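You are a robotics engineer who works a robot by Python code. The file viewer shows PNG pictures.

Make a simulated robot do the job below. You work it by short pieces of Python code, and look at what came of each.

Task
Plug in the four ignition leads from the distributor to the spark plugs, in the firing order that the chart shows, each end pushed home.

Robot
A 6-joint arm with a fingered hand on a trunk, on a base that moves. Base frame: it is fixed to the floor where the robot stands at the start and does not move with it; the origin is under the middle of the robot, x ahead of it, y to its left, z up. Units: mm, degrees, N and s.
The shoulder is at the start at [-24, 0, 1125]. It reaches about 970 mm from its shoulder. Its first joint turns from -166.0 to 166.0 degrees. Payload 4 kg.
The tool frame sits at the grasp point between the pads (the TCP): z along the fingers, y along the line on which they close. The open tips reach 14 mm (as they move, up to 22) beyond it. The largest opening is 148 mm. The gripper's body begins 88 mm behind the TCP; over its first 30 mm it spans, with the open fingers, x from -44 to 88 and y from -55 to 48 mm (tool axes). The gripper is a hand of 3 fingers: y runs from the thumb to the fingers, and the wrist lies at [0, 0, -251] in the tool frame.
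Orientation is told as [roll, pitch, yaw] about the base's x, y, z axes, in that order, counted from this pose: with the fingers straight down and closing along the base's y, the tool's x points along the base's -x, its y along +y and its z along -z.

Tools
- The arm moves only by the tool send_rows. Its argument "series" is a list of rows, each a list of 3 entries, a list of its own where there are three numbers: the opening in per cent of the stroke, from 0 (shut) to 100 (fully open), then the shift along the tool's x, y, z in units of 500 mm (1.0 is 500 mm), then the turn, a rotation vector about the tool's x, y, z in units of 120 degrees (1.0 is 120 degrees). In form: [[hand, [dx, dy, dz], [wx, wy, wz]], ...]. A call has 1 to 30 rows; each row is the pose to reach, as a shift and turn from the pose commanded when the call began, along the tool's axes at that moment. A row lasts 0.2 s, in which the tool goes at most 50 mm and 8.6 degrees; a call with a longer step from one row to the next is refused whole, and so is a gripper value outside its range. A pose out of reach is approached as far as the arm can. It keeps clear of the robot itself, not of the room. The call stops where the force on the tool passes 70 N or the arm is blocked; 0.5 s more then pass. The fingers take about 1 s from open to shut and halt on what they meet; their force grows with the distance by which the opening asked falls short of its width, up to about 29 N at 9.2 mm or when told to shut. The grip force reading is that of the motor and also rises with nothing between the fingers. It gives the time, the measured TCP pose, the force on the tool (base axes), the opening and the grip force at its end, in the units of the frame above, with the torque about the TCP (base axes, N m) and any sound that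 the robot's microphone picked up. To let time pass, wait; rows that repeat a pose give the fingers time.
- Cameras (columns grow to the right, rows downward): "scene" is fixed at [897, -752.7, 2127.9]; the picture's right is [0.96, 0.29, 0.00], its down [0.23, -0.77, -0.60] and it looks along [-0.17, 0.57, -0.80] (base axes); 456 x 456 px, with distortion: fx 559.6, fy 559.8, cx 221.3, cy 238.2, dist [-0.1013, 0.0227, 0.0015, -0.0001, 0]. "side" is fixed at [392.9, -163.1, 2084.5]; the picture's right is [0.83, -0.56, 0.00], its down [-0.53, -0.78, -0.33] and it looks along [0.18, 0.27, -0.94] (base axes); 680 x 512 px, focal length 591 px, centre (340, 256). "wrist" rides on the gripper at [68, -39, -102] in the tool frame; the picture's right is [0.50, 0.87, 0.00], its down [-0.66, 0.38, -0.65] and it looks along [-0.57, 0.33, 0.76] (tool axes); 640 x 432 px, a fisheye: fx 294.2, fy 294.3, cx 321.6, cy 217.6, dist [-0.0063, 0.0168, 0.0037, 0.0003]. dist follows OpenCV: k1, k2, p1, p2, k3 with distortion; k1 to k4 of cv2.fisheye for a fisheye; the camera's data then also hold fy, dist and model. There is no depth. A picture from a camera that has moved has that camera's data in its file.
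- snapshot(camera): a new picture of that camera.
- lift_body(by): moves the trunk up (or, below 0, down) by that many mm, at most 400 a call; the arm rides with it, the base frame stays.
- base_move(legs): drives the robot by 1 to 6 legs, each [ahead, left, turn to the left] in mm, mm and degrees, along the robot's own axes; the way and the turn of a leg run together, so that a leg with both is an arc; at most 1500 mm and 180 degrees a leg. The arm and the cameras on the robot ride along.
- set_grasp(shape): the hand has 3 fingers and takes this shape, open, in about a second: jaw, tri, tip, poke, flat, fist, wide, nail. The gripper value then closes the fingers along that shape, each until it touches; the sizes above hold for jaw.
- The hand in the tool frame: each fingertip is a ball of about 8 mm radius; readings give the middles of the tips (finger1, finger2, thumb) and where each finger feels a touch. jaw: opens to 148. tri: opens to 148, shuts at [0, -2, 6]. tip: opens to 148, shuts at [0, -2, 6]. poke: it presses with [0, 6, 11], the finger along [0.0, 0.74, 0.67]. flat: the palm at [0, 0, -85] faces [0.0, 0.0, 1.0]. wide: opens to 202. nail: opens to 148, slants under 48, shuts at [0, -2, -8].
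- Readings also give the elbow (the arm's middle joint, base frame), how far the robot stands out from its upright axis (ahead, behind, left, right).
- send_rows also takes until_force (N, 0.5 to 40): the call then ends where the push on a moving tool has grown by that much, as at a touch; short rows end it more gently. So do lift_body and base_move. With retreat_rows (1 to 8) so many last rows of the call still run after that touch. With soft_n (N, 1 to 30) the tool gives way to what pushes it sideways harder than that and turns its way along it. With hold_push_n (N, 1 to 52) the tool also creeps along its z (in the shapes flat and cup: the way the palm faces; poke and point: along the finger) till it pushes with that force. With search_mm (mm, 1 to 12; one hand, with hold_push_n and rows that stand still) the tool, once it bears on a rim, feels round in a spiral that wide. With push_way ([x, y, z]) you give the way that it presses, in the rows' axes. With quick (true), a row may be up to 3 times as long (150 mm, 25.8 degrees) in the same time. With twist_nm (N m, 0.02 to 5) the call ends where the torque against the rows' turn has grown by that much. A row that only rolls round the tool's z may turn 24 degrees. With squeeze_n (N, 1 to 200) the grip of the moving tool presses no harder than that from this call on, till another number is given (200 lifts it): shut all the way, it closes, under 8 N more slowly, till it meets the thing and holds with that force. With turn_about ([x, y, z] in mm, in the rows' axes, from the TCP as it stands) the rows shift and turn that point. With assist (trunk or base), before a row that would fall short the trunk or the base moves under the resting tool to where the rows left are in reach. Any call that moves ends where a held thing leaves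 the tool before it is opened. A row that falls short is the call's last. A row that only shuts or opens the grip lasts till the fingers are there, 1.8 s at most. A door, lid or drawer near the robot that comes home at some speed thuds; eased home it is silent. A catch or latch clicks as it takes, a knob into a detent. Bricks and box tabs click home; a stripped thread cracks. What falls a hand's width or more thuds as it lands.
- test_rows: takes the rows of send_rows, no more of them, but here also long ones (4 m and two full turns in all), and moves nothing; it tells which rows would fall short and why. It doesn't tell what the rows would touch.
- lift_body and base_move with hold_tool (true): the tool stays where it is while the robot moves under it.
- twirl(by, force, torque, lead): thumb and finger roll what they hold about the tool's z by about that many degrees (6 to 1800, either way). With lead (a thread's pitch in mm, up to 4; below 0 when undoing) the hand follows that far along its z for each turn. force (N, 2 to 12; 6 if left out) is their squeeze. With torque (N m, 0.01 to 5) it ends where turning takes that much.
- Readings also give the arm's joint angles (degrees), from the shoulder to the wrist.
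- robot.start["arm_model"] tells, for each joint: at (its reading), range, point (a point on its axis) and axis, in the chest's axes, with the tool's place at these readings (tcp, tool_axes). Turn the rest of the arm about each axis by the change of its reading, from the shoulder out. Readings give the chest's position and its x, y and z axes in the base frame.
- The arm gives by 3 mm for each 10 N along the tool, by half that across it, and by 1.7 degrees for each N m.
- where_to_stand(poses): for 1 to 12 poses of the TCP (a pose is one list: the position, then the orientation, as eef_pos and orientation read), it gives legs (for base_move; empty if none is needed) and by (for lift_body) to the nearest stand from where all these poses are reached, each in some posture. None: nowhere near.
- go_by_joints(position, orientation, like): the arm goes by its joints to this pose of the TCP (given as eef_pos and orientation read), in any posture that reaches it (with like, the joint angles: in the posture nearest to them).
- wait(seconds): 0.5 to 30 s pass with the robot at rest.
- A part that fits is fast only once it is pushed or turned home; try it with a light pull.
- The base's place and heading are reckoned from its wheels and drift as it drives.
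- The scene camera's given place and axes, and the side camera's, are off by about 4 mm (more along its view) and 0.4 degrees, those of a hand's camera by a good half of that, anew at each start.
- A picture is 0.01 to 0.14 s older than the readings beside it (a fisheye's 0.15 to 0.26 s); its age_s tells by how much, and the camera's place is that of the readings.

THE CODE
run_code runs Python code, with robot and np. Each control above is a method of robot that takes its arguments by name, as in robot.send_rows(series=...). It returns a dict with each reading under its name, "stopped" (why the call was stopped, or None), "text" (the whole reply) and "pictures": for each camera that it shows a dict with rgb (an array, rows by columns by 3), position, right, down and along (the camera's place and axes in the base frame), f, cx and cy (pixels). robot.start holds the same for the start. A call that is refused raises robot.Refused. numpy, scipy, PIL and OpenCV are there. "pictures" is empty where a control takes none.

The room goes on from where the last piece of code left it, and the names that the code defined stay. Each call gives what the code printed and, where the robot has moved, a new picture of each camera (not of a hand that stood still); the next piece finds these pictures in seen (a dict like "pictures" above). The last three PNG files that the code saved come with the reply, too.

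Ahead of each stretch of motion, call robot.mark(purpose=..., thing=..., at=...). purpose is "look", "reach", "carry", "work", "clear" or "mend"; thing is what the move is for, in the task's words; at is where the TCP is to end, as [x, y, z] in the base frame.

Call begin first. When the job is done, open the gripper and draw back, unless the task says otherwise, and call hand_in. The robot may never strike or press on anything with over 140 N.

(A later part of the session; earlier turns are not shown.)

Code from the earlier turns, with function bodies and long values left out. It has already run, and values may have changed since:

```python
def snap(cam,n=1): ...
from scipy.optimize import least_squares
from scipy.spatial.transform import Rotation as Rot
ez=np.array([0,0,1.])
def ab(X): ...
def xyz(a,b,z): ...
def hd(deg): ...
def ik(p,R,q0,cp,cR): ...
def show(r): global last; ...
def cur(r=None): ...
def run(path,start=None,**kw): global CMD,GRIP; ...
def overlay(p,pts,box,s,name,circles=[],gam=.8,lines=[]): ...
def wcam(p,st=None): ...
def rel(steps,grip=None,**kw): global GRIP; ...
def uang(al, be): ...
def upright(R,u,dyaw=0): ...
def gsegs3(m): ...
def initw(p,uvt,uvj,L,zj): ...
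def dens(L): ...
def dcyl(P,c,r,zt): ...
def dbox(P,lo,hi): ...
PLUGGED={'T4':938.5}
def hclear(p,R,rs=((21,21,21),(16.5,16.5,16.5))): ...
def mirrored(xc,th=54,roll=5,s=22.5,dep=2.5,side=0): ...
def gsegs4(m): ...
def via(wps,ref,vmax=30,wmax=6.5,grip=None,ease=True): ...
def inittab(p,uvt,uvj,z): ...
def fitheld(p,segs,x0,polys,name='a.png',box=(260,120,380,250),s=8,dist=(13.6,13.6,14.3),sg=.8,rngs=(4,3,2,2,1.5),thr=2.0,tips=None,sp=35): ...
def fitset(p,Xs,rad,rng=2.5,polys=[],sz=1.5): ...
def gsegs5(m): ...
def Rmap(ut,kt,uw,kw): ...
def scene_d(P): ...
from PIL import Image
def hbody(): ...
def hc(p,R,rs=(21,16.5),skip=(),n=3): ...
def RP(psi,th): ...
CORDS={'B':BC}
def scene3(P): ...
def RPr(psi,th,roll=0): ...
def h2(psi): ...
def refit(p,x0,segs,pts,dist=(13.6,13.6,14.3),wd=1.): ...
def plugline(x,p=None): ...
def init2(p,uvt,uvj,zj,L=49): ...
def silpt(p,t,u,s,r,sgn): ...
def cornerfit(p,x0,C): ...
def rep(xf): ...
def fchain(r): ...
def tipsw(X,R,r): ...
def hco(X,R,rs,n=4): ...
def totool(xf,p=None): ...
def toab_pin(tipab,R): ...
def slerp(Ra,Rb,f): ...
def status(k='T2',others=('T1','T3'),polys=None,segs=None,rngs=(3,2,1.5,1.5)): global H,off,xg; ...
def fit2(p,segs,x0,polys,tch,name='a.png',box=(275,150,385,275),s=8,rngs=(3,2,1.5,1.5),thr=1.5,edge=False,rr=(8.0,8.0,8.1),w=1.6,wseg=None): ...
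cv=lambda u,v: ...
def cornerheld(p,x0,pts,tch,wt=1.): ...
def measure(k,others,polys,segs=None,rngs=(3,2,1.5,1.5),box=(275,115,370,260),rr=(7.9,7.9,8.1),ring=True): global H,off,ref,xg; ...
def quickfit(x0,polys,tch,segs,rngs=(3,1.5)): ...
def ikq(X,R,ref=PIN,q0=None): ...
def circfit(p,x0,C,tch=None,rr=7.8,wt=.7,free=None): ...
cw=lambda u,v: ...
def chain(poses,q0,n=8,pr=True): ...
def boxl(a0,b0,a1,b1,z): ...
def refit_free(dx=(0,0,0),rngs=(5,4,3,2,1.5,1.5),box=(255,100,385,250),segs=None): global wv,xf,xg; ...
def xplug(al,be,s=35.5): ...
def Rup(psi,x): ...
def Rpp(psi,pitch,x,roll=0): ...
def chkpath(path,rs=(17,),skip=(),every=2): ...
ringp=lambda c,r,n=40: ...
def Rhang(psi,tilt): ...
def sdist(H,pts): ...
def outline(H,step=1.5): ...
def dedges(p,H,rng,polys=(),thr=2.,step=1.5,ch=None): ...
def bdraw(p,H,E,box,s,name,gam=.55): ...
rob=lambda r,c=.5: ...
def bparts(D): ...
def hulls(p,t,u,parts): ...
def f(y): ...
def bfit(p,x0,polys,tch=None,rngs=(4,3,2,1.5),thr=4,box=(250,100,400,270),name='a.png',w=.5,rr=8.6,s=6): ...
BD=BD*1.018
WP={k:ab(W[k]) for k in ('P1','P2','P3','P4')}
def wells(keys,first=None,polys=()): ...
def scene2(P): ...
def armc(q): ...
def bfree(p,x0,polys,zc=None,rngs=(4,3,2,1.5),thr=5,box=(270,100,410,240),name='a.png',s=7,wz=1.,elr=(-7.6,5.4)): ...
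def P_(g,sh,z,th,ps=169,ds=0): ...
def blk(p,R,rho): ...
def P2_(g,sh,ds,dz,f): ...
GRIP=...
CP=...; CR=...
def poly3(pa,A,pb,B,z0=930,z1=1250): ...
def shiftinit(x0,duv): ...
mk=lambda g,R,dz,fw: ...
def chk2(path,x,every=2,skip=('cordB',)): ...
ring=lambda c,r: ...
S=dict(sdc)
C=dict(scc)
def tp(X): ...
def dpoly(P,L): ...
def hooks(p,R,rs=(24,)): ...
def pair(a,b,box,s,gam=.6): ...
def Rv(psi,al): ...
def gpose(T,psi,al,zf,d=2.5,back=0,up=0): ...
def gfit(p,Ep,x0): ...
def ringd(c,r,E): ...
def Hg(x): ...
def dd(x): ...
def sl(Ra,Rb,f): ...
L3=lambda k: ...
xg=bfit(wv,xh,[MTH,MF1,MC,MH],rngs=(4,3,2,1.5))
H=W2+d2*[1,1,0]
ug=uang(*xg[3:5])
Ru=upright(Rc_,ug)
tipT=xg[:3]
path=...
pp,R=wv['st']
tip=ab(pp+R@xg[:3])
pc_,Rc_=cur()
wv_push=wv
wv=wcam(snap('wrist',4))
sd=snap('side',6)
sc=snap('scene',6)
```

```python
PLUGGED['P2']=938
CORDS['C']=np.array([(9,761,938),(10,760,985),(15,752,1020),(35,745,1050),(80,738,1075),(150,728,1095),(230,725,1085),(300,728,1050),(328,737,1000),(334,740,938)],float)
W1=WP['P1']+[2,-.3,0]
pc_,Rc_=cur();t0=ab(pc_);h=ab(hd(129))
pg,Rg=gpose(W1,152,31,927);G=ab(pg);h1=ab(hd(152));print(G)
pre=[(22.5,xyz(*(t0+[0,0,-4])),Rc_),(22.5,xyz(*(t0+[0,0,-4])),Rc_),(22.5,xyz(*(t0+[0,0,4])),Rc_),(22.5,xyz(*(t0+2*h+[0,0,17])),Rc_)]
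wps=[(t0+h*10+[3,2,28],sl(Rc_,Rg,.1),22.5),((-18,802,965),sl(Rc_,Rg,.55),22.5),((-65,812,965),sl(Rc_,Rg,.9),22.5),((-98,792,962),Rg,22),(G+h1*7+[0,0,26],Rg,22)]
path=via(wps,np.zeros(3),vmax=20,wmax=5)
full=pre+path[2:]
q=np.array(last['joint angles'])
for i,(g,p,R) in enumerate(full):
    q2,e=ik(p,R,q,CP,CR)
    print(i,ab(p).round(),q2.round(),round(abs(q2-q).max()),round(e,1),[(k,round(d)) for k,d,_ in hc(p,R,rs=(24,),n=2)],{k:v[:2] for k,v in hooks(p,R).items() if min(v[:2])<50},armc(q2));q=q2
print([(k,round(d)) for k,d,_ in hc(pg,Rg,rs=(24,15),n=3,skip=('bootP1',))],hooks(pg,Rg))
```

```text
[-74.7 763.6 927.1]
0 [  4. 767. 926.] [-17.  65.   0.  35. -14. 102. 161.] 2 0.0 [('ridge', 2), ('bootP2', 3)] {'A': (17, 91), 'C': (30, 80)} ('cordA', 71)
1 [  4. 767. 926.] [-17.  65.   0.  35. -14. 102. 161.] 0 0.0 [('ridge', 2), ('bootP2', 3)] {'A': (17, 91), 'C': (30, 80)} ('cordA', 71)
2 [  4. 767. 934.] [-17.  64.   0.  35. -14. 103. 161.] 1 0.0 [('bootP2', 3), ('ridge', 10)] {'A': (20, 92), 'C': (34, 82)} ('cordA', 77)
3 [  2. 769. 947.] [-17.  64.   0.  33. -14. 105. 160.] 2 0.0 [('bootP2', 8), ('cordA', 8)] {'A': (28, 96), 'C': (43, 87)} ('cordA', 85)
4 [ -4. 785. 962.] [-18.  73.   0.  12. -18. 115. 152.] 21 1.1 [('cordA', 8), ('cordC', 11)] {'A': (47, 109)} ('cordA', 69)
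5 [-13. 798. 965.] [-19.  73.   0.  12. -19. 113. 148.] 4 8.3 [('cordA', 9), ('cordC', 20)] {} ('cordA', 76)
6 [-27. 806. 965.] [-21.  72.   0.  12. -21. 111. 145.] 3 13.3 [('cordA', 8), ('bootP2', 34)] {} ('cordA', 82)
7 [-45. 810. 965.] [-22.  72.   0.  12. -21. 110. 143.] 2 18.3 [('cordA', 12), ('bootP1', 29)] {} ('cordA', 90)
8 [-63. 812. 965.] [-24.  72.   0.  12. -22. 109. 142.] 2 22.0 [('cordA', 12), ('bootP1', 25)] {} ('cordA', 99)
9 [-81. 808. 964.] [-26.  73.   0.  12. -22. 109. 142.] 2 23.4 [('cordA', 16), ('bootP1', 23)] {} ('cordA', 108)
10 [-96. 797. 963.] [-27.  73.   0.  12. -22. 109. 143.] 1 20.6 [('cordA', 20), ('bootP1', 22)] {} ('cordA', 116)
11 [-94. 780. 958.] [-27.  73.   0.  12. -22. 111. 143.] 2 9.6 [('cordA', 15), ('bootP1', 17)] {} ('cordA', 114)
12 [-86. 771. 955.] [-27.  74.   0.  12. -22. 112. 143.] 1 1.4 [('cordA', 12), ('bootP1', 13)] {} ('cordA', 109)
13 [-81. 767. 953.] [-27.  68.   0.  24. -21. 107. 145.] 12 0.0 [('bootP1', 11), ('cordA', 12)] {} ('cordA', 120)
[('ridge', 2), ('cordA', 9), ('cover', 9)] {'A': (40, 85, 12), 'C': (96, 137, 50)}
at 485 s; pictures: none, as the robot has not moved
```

```python
pg,Rg=gpose(W1,176,31,928);G=ab(pg);h1=ab(hd(176));print(G)
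pre=[(22.5,xyz(*(t0+[0,0,-4])),Rc_),(22.5,xyz(*(t0+[0,0,-4])),Rc_),(22.5,xyz(*(t0+[0,0,4])),Rc_),(22.5,xyz(*(t0+1.5*h+[0,0,16])),sl(Rc_,Rv(133,26),.5))]
wps=[(t0+h*9+[4,3,27],Rv(135,24),22.5),((-16,803,962),Rv(148,15),22.5),((-62,810,962),Rv(166,16),22.5),((-98,786,960),Rv(175,26),22),(G+h1*8+[0,0,25],Rg,22)]
path=via(wps,np.zeros(3),vmax=20,wmax=5)
full=pre+path[2:]
q=np.array(last['joint angles'])
for i,(g,p,R) in enumerate(full):
    q2,e=ik(p,R,q,CP,CR)
    print(i,ab(p).round(),q2.round(),round(abs(q2-q).max()),round(e,1),[(k,round(d)) for k,d,_ in hc(p,R,rs=(24,),n=2)],{k:v[:2] for k,v in hooks(p,R).items() if min(v[:2])<50},armc(q2));q=q2
print([(k,round(d)) for k,d,_ in hc(pg,Rg,rs=(24,15),n=3,skip=('bootP1',))],hooks(pg,Rg))
```

```text
[-75.4 761.1 928.1]
0 [  4. 767. 926.] [-17.  65.   0.  35. -14. 102. 161.] 2 0.0 [('ridge', 2), ('bootP2', 3)] {'A': (17, 91), 'C': (30, 80)} ('cordA', 71)
1 [  4. 767. 926.] [-17.  65.   0.  35. -14. 102. 161.] 0 0.0 [('ridge', 2), ('bootP2', 3)] {'A': (17, 91), 'C': (30, 80)} ('cordA', 71)
2 [  4. 767. 934.] [-17.  64.   0.  35. -14. 103. 161.] 1 0.0 [('bootP2', 3), ('ridge', 10)] {'A': (20, 92), 'C': (34, 82)} ('cordA', 77)
3 [  3. 768. 946.] [-17.  60.   0.  40. -14.  99. 159.] 5 0.0 [('bootP2', 7), ('cordA', 8)] {'A': (24, 93), 'C': (38, 84)} ('cordA', 95)
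4 [  1. 780. 958.] [-17.  55.   0.  46. -13.  92. 153.] 7 0.0 [('cordC', 6), ('cordA', 11)] {'A': (32, 101), 'C': (43, 93)} ('wall', 105)
5 [ -3. 789. 960.] [-17.  54.   0.  47. -13.  89. 150.] 4 0.0 [('cordC', 8), ('bootP2', 14)] {'A': (37, 105), 'C': (47, 100)} ('wall', 107)
6 [ -9. 798. 962.] [-17.  53.   0.  48. -12.  86. 146.] 4 0.0 [('cordC', 15), ('cordA', 17)] {'A': (41, 110)} ('wall', 110)
7 [-17. 803. 962.] [-17.  52.   0.  50. -12.  83. 143.] 3 0.0 [('cordA', 17), ('cordC', 21)] {'A': (42, 111)} ('wall', 115)
8 [-27. 806. 962.] [-18.  53.   0.  48. -13.  83. 139.] 3 0.0 [('cordA', 14), ('bootP2', 27)] {'A': (43, 111)} ('wall', 116)
9 [-39. 808. 962.] [-20.  54.   0.  47. -14.  83. 136.] 3 0.0 [('cordA', 9), ('bootP1', 30)] {'A': (47, 112)} ('wall', 119)
10 [-53. 810. 962.] [-21.  55.   0.  45. -15.  83. 133.] 3 0.0 [('cordA', 3), ('bootP1', 24)] {} ('wall', 122)
11 [-67. 809. 962.] [-23.  56.   0.  43. -17.  85. 130.] 2 0.0 [('cordA', 2), ('bootP1', 20)] {} ('wall', 126)
12 [-83. 803. 962.] [-26.  58.   0.  40. -20.  88. 130.] 3 0.0 [('cordA', 3), ('bootP1', 16)] {} ('wall', 135)
13 [-96. 792. 961.] [-28.  59.   0.  40. -23.  89. 129.] 3 0.0 [('cordA', 8), ('bootP1', 15)] {} ('wall', 149)
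14 [-95. 777. 958.] [-30.  57.   0.  45. -26.  89. 131.] 5 0.0 [('cordA', 6), ('bootP1', 14)] {} ('cordA', 162)
15 [-88. 766. 955.] [-30.  55.   0.  50. -28.  87. 132.] 5 0.0 [('cordA', 8), ('bootP1', 12)] {} ('cordA', 161)
16 [-83. 762. 953.] [-30.  55.   0.  53. -29.  87. 133.] 2 0.0 [('cordA', 12), ('bootP1', 12)] {} ('cordA', 160)
[('ridge', 4), ('cordA', 9), ('cover', 10)] {'A': (38, 84, 12)}
at 485 s; pictures: none, as the robot has not moved
```

```python
wps=[(t0+h*9+[4,3,27],Rv(135,24),22.5),((-16,805,962),Rv(148,15),22.5),((-62,815,962),Rv(165,16),22.5),((-102,788,960),Rv(174,26),22),(G+h1*8+[0,0,25],Rg,22)]
path=via(wps,np.zeros(3),vmax=22,wmax=5.5)
full=pre+path[2:]
robot.mark(purpose='mend',thing='black end of lead 1 (check after the snag)',at=list(map(float,pg)))
r=run(full)
snap('wrist');wv=wcam(snap('wrist',4))
P1c=WP['P1']
xp=bfree(wv,np.r_[W1[:2],868.3,0,-89.9],[],zc=None,rngs=(),elr=None) if False else None
Hh=hulls(wv,xyz(W1[0],W1[1],868.1),-ez,bparts(BD)[1:])
bdraw(wv,Hh,[],(235,85,385,235),7,'a.png',gam=.45)
overlay(wv,[],(235,85,385,235),7,'b.png',gam=.45,lines=[ringp(W1,16.2)])
```

```text
Traceback (most recent call last):
  File "code285", line 6, in <module>
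    r=run(full)
  File "code8", line 54, in run
    r=robot.send_rows(series=rows_of(seg,st),**kw);st=seg[-1][1:];GRIP=seg[-1][0];CMD=st
Refused: row 5 steps farther than a row can; nothing moved
at 485 s; pictures: scene, wrist, side
```

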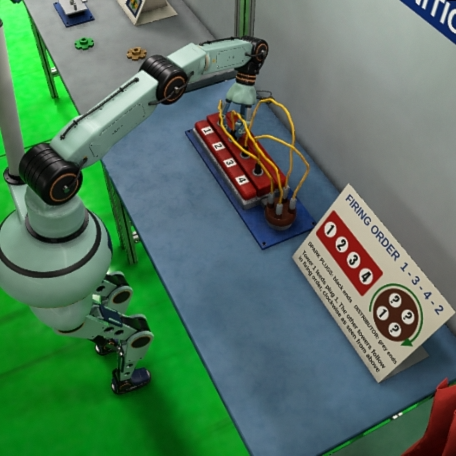

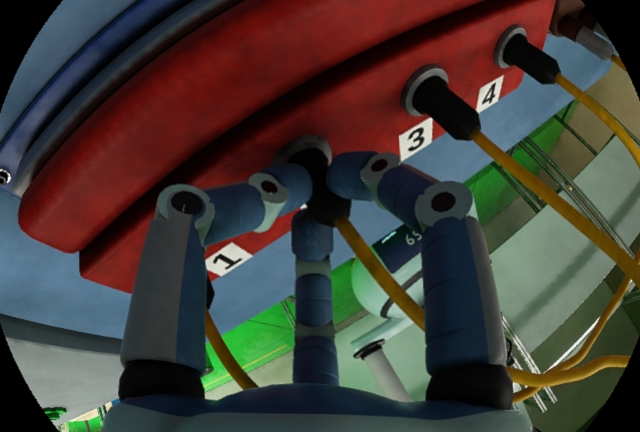

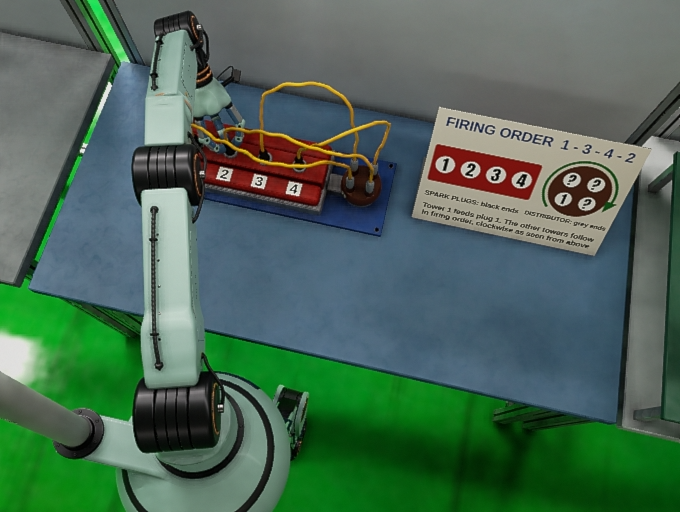

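```python
mid=(22.5,(pre[-1][1]+path[2][1])/2+xyz(0,0,2),sl(pre[-1][2],path[2][2],.5))
full=pre+[mid]+path[2:]
print([round(np.degrees(Rot.from_matrix(b[2]@a[2].T).magnitude()),1) for a,b in zip(full[:-1],full[1:])])
robot.mark(purpose='mend',thing='black end of lead 1 (check after the snag)',at=list(map(float,pg)))
r=run(full)
snap('wrist');wv=wcam(snap('wrist',4))
Hh=hulls(wv,xyz(W1[0],W1[1],868.1),-ez,bparts(BD)[1:])
bdraw(wv,Hh,[],(235,85,385,235),7,'a.png',gam=.45)
overlay(wv,[],(235,85,385,235),7,'b.png',gam=.45,lines=[ringp(W1,16.2)])
```

```text
[np.float64(0.0), np.float64(0.0), np.float64(3.4), np.float64(4.5), np.float64(4.5), np.float64(5.2), np.float64(5.2), np.float64(4.9), np.float64(5.2), np.float64(5.2), np.float64(4.9), np.float64(4.9), np.float64(5.0), np.float64(4.6), np.float64(2.1), np.float64(0.9)]
stop None | ab [-80.1 757.8 956.8] o [31.0, 0.0, -140.9] F [ 0.5  0.4 -0.5] T [0.02, -0.01, -0.01] w 31.5 gf 0.1 
 tips [[20.2, 11.6, 5.8], [-20.0, 12.3, 5.9], [0.4, -23.5, 5.8]] q [-30.2, 53.2, 0.0, 55.0, -28.8, 85.5, 133.1]
  ["joints allow a turn about the tool's z of: [40.0, -300.0]", 'stops so far: 1, the hardest at 77 N']
at 489 s; pictures: scene, wrist, side, a.png, b.png
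```

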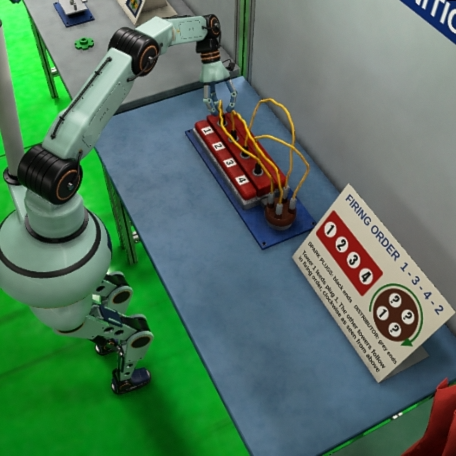

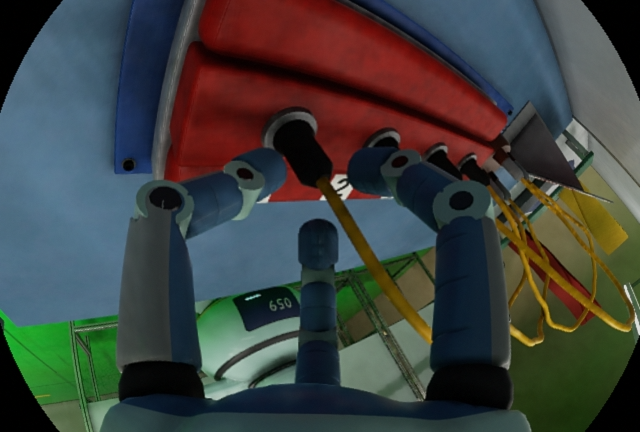

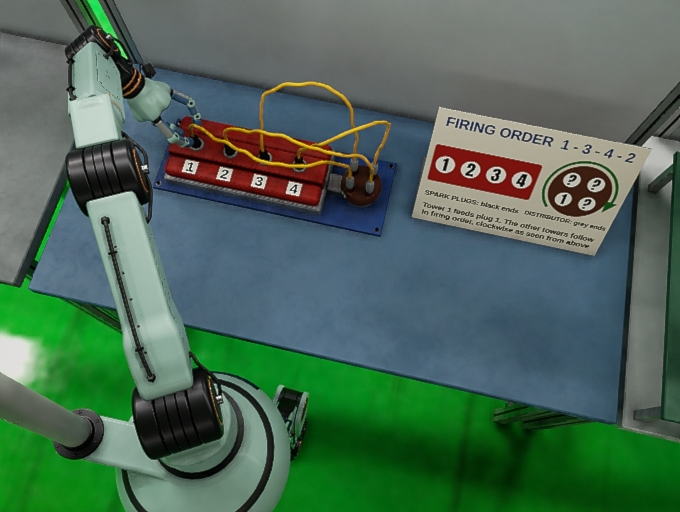

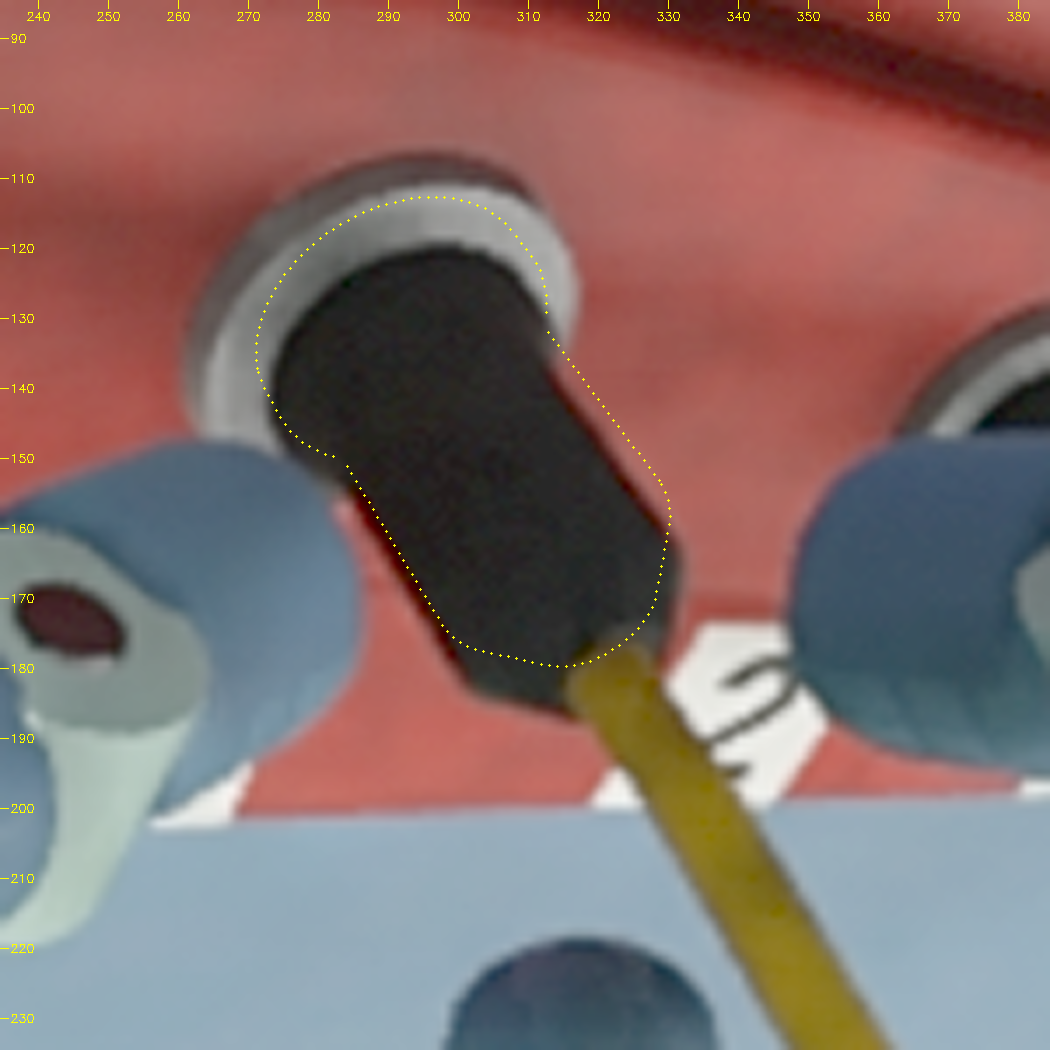

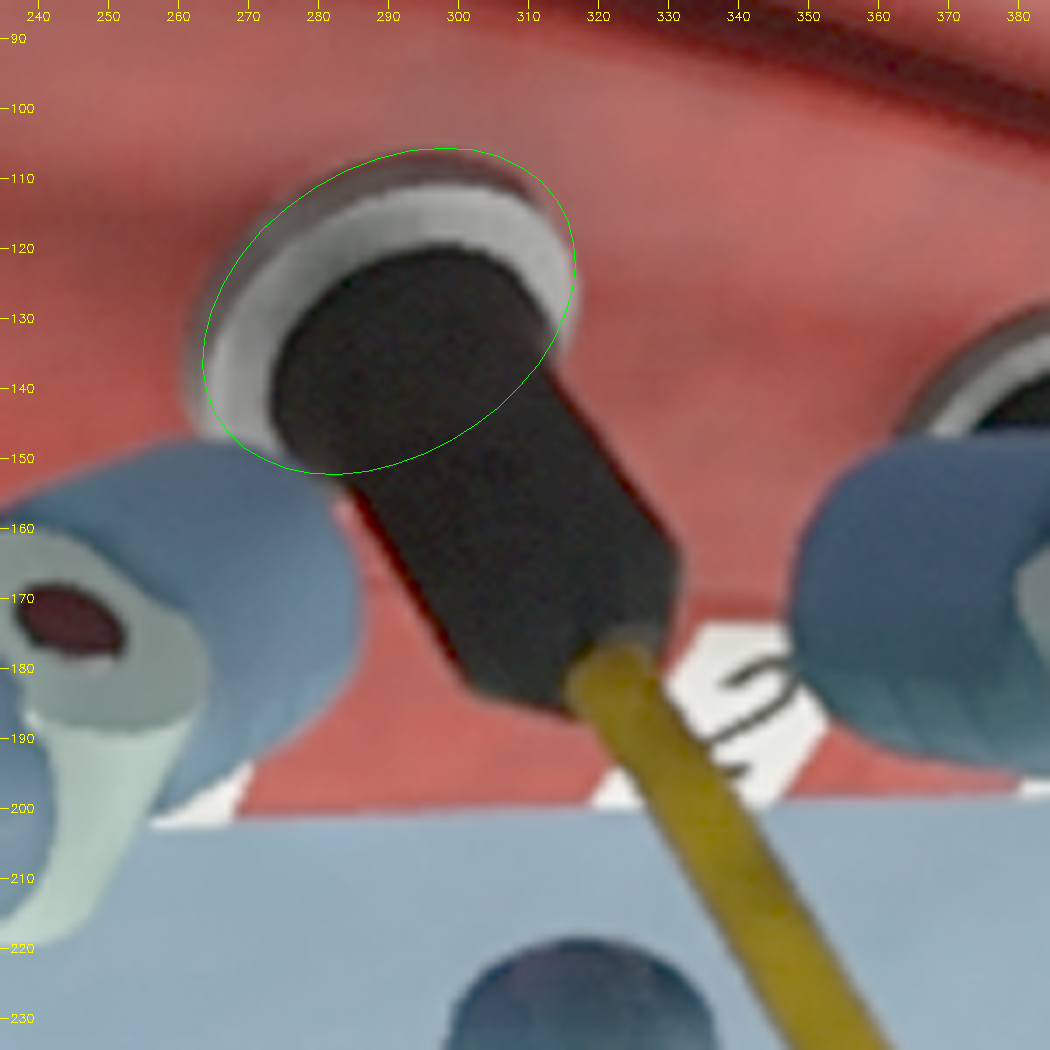

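```python
Eg=np.array([(264,143),(264.3,136),(267,128),(273,120.5),(281,114.8),(290,111.5),(299,110.7),(307,112.3),(313,116.5),(316.5,122),(317.3,128),(316.3,134),(266.5,148)],float)
s=least_squares(lambda x:np.r_[ringd(x[:3],16.2,Eg)/.4,(x[2]-903)/1.5],np.r_[W1]);print('grommet',s.x.round(1),np.abs(s.fun).max().round(1));Gm=s.x
msk=[[(240,150),(270,145),(283,152),(289,170),(284,186),(250,205)],[(312,180),(324,173),(345,205),(325,205)]]
x=np.r_[Gm[:2],Gm[2]-34.4,0,0]
def Hp(x):
    u=xyz(*np.r_[np.radians(x[3:5]),-1]);u/=np.linalg.norm(u);return hulls(wv,xyz(*x[:3])+34.4*u,u,bparts(BD)[1:])
x=np.r_[Gm,0,0]
for rg in (4,3,2,1.5):
    E=dedges(wv,Hp(x),rg,msk,thr=4,step=1.2)
    s=least_squares(lambda x:np.r_[rob(sdist(Hp(x),E)),(x[:2]-Gm[:2])/.4*1.5,x[3:5]*.5],x);x=s.x
print('collar underside',x.round(1),'gap',round(x[2]-Gm[2],1),np.median(abs(s.fun)).round(2),len(E))
bdraw(wv,Hp(x),E,(250,100,350,200),9,'a.png',gam=.45)
```

```text
grommet [-69.  758.8 904.1] 2.2
collar underside [-69.1 758.9 906.   -0.5   0.3] gap 2.0 0.11 137
at 489 s; pictures: a.png
```

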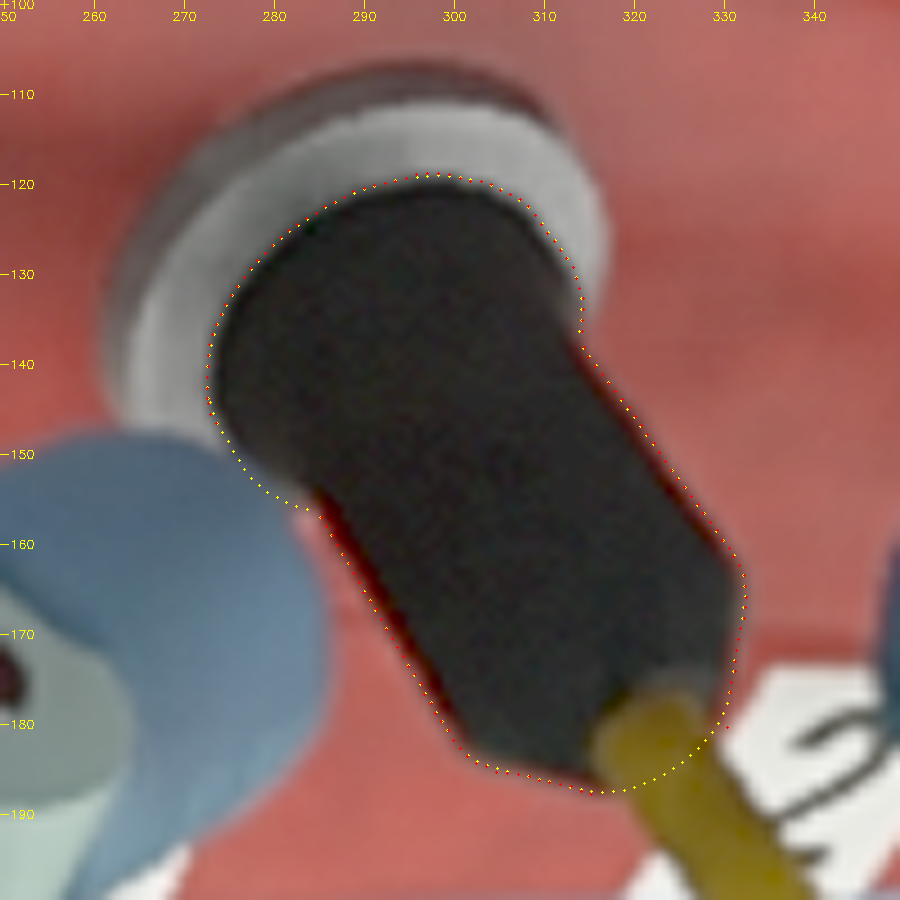

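```python
pg,Rg=gpose(np.array([-69.,758.9]),176,31,930.3,d=2.5);G=ab(pg);print(G)
path=via([(G+h1*1.2+[0,0,13],Rg,22),(G,Rg,22)],np.zeros(3),vmax=9)
path+=[(17,pg,Rg),(12,pg,Rg),(4,pg,Rg),(4,pg,Rg)]
robot.mark(purpose='mend',thing='black end of lead 1 (light pull check)',at=list(map(float,pg)))
r=run(path,squeeze_n=14)
snap('wrist');wv_a=wcam(snap('wrist',4))
r=rel([(0,0,2),(0,0,4),(0,0,4.5),(0,0,4.5),(0,0,4.5)],grip=4,squeeze_n=14)
snap('wrist');wv=wcam(snap('wrist',4))
Image.fromarray(pair(wv_a['rgb'],wv['rgb'],(265,120,355,235),7,.45)).save('b.png')
```

```text
[-75.1 759.3 930.4]
stop None | ab [-77.5 762.7 929.1] o [31.0, 0.1, -141.0] F [ 1.2 -1.   0.2] T [0.0, 0.02, 0.01] w 23.7 gf 10.8 
 tips [[14.9, 8.3, 3.4], [-15.4, 8.1, 3.6], [-0.2, -14.7, 4.1]] q [-29.6, 55.2, 0.0, 55.4, -28.9, 83.0, 133.8]
  ['mean force: [0.41, -0.77, 0.61]', 'touch: [[10.9, 6.2, 4.0], [-10.1, 6.3, 3.6], [0.7, -10.2, 6.6]]', "joints allow a turn about the tool's z of: [30.0, -300.0]", 'stops so far: 1, the hardest at 77 N']
stop None | ab [-75.6 761.8 931.8] o [31.0, -0.1, -140.8] F [  0.3  -2.  -11.8] T [0.04, 0.08, -0.04] w 23.5 gf 14.1 
 tips [[15.0, 5.5, 3.9], [-15.2, 6.7, 3.7], [-0.2, -14.7, 4.1]] q [-29.5, 55.0, 0.0, 55.4, -28.8, 83.2, 133.6]
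  ['mean force: [-0.45, -1.82, -10.76]', 'touch: [[8.9, 4.9, 4.3], [-10.6, 5.3, 3.6], [0.5, -11.4, 7.1]]', "joints allow a turn about the tool's z of: [30.0, -300.0]", 'stops so far: 1, the hardest at 77 N']
at 493 s; pictures: scene, wrist, side, b.png
```

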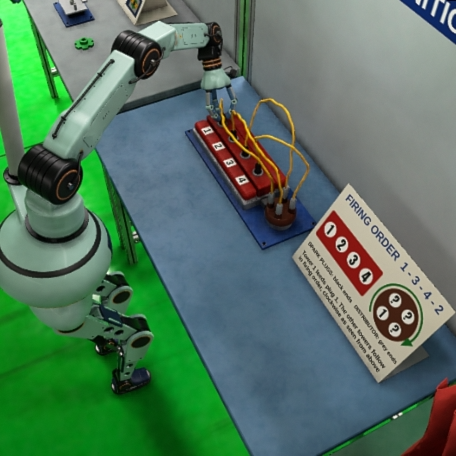

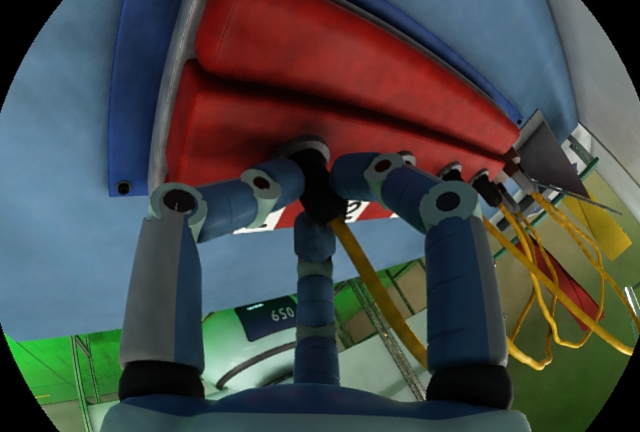

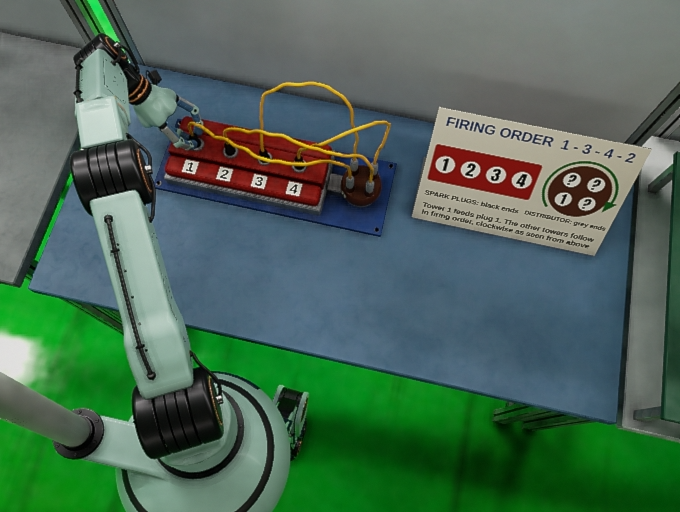

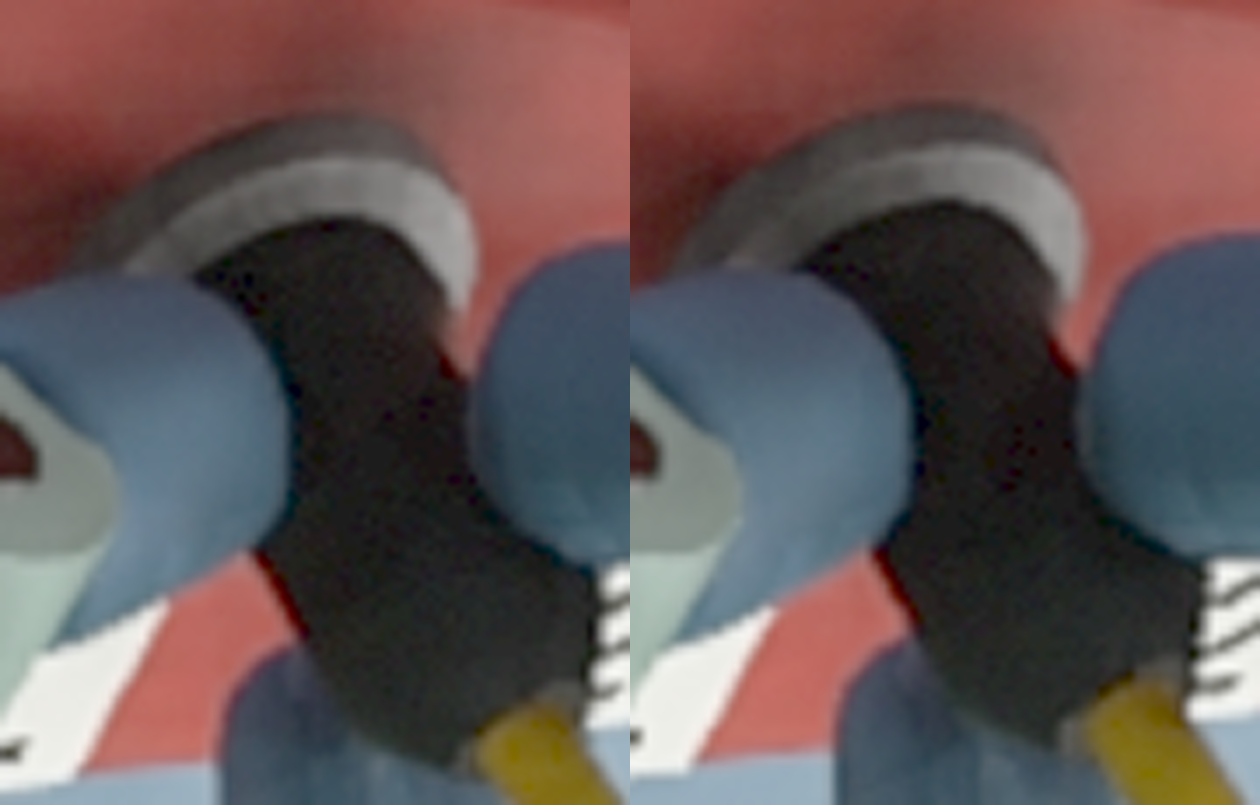

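```python
pc_,Rc_=cur()
robot.mark(purpose='mend',thing='black end of lead 1 into spark plug well 1',at=list(map(float,pc_+[0,0,-5])))
r=rel([(0,0,-d) for d in (3,6,9,11.5,13.5)],grip=3,squeeze_n=16,until_force=27)
snap('wrist');wv_b=wcam(snap('wrist',4))
Image.fromarray(pair(wv_a['rgb'],wv_b['rgb'],(265,120,355,235),7,.45)).save('b.png')
```

```text
stop None | ab [-78.4 762.1 925.8] o [31.0, 0.2, -140.9] F [-0.5 -0.8 11.8] T [-0.01, 0.01, 0.01] w 23.5 gf 16.3 
 tips [[14.8, 9.7, 4.5], [-14.4, 8.8, 4.1], [0.4, -11.5, 2.8]] q [-29.7, 55.6, 0.0, 55.2, -29.0, 82.9, 134.0]
  ['touch: [[10.5, 7.7, 3.9], [-9.6, 8.5, 3.6], [1.1, -8.2, 5.3]]', "joints allow a turn about the tool's z of: [30.0, -300.0]", 'stops so far: 1, the hardest at 77 N']
at 494 s; pictures: scene, wrist, side, b.png
```

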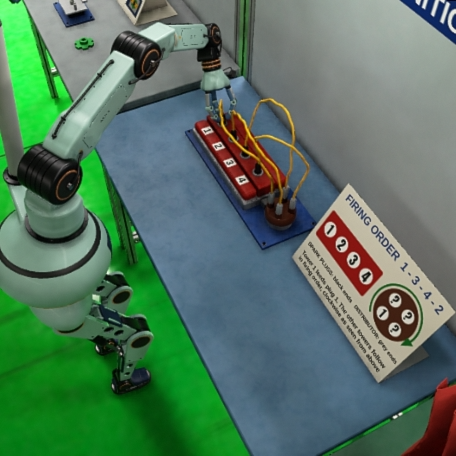

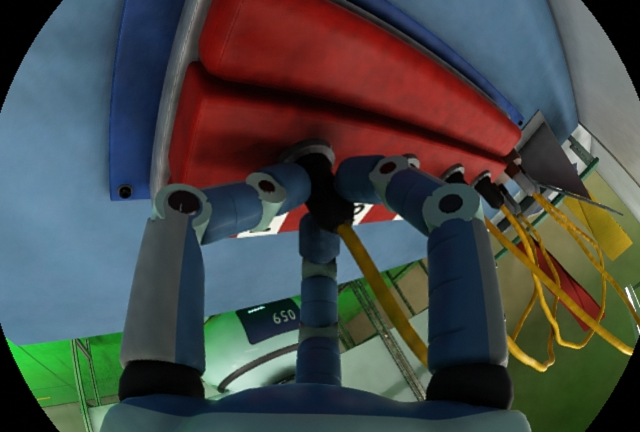

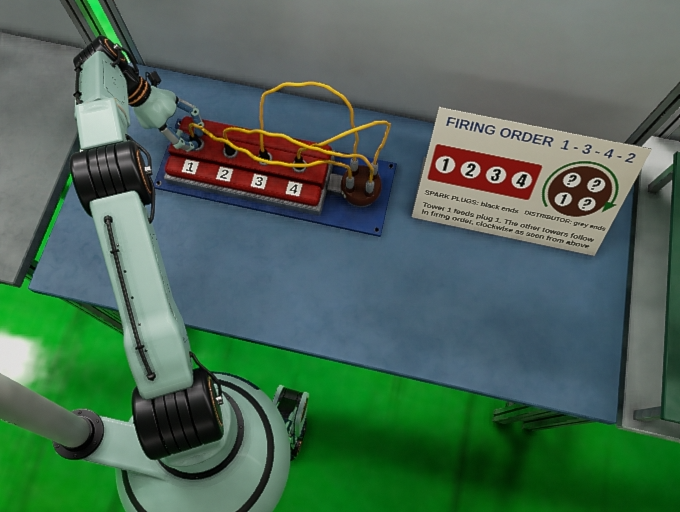

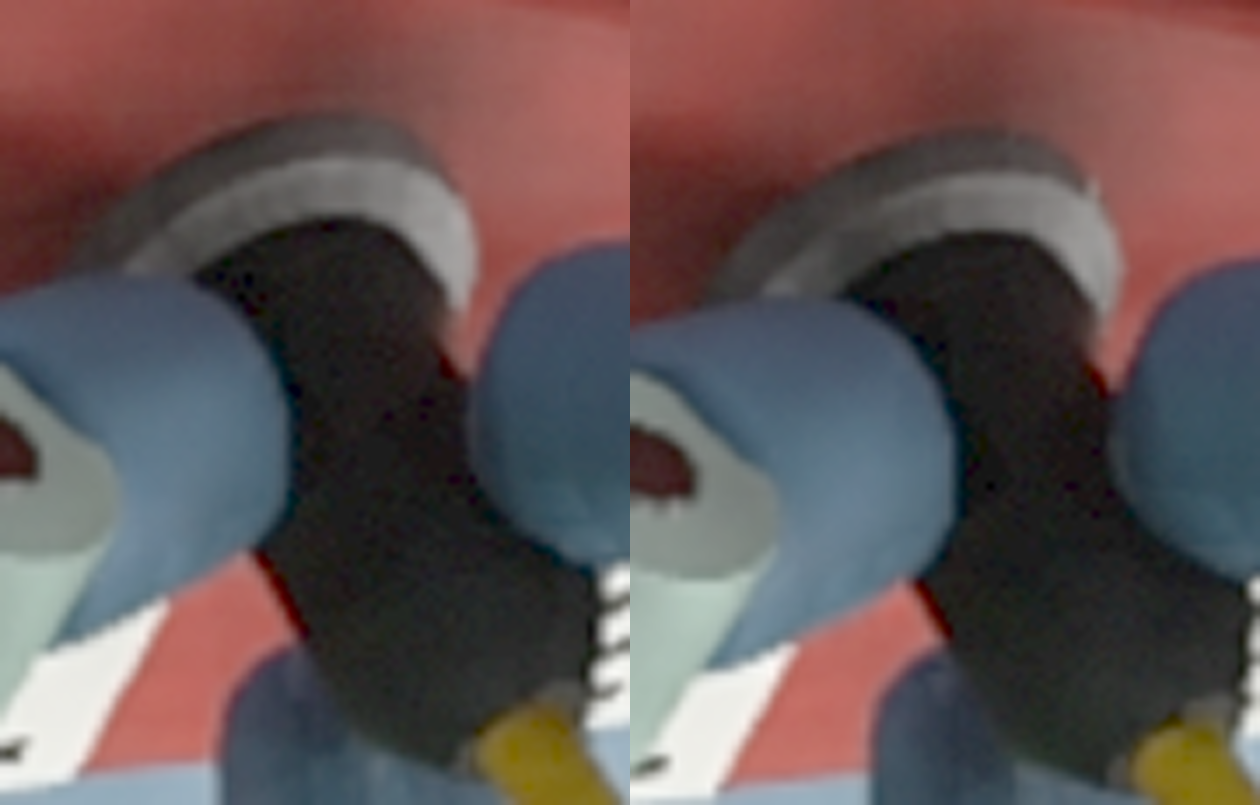

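```python
pc_,Rc_=cur();t0=ab(pc_)
pre=[(22.5,xyz(*(t0+[0,0,5])),Rc_),(22.5,xyz(*(t0+[0,0,5])),Rc_),(22.5,xyz(*(t0+[0,0,14])),Rc_),(22.5,xyz(*(t0+4*h1+[0,0,28])),Rc_)]
wps=[(t0+h1*22+[0,0,46],Rc_,22.5),(t0+h1*55+[0,-10,70],Rv(180,30),30),((-155,700,1035),Rv(190,28),70),((-150,630,1065),Rv(200,26),100)]
path=via(wps,np.zeros(3),vmax=26,wmax=5.5)
k=next(i for i,(g,p,R) in enumerate(path) if ab(p)[2]>t0[2]+38)
full=pre+path[k:]
q=np.array(last['joint angles'])
for i,(g,p,R) in enumerate(full):
    q2,e=ik(p,R,q,CP,CR);rr=8+.74*g
    print(i,round(g),ab(p).round(),q2.round(),round(e,1),[(k_,round(d)) for k_,d,_ in hc(p,R,rs=(rr,),n=2)],armc(q2));q=q2
robot.mark(purpose='clear',thing='the plugged-in leads',at=list(map(float,full[-1][1])))
r=run(full)
snap('wrist');wv=wcam(snap('wrist',6));sd=snap('side',8);sc=snap('scene',8)
Image.fromarray(wv['rgb']).resize((1280,864),Image.LANCZOS).save('w.png')
overlay(sd,[],(150,60,420,240),5,'c.png',gam=.8);overlay(sc,[],(180,85,325,245),6,'d.png',gam=.7)
```

```text
0 22 [-78. 762. 931.] [-30.  56.   0.  54. -29.  84. 134.] 0.0 [('bootP1', 4), ('ridge', 6)] ('cordA', 144)
1 22 [-78. 762. 931.] [-30.  56.   0.  54. -29.  84. 134.] 0.0 [('bootP1', 4), ('ridge', 6)] ('cordA', 144)
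2 22 [-78. 762. 940.] [-30.  55.   0.  54. -29.  85. 134.] 0.0 [('bootP1', 4), ('cordA', 14)] ('cordA', 149)
3 22 [-82. 762. 954.] [-30.  54.   0.  53. -29.  86. 133.] 0.0 [('cordA', 12), ('bootP1', 12)] ('cordA', 160)
4 24 [-103.  764.  975.] [-32.  56.   0.  47. -28.  91. 132.] 0.0 [('cordA', 20), ('bootP1', 35)] ('wall', 181)
5 27 [-123.  760.  988.] [-34.  56.   0.  44. -28.  93. 130.] 0.0 [('cordA', 39), ('bootP1', 53)] ('wall', 189)
6 34 [-138.  751. 1002.] [-35.  54.   0.  46. -28.  92. 129.] 0.0 [('cordA', 58), ('bootP1', 73)] ('wall', 204)
7 47 [-147.  735. 1015.] [-37.  50.   0.  52. -28.  90. 128.] 0.0 [('cordA', 67), ('bootP1', 88)] ('wall', 227)
8 61 [-153.  715. 1027.] [-39.  45.   0.  59. -28.  87. 128.] 0.0 [('cordA', 74), ('bootP1', 102)] ('wall', 252)
9 73 [-155.  695. 1038.] [-40.  41.   0.  66. -29.  84. 128.] 0.0 [('cordA', 79), ('bootP1', 114)] ('cordA', 278)
10 83 [-155.  674. 1048.] [-42.  36.   0.  72. -29.  82. 128.] 0.0 [('cordA', 86), ('bootP1', 126)] ('cordA', 291)
11 92 [-153.  653. 1057.] [-43.  32.   0.  78. -29.  79. 127.] 0.0 [('cordA', 94), ('bootP1', 138)] ('cordA', 303)
12 100 [-151.  638. 1062.] [-44.  29.   0.  82. -29.  78. 127.] 0.0 [('cordA', 99), ('bootP1', 146)] ('cordA', 311)
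13 100 [-150.  630. 1065.] [-45.  28.   0.  84. -29.  77. 127.] 0.0 [('cordA', 102), ('bootP1', 150)] ('cordA', 315)
stop None | ab [-150.   630.1 1058.9] o [25.8, -0.2, -116.9] F [-0.2  0.5  0.4] T [0.01, -0.01, -0.03] w 145.0 gf 0.0 
 tips [[71.7, 41.2, 5.9], [-71.6, 41.1, 5.3], [0.7, -82.5, 5.4]] q [-44.5, 27.7, 0.0, 85.5, -29.3, 75.7, 126.9]
  ["joints allow a turn about the tool's z of: [40.0, -300.0]", 'stops so far: 1, the hardest at 77 N']
at 498 s; pictures: scene, wrist, side, w.png, c.png, d.png
```

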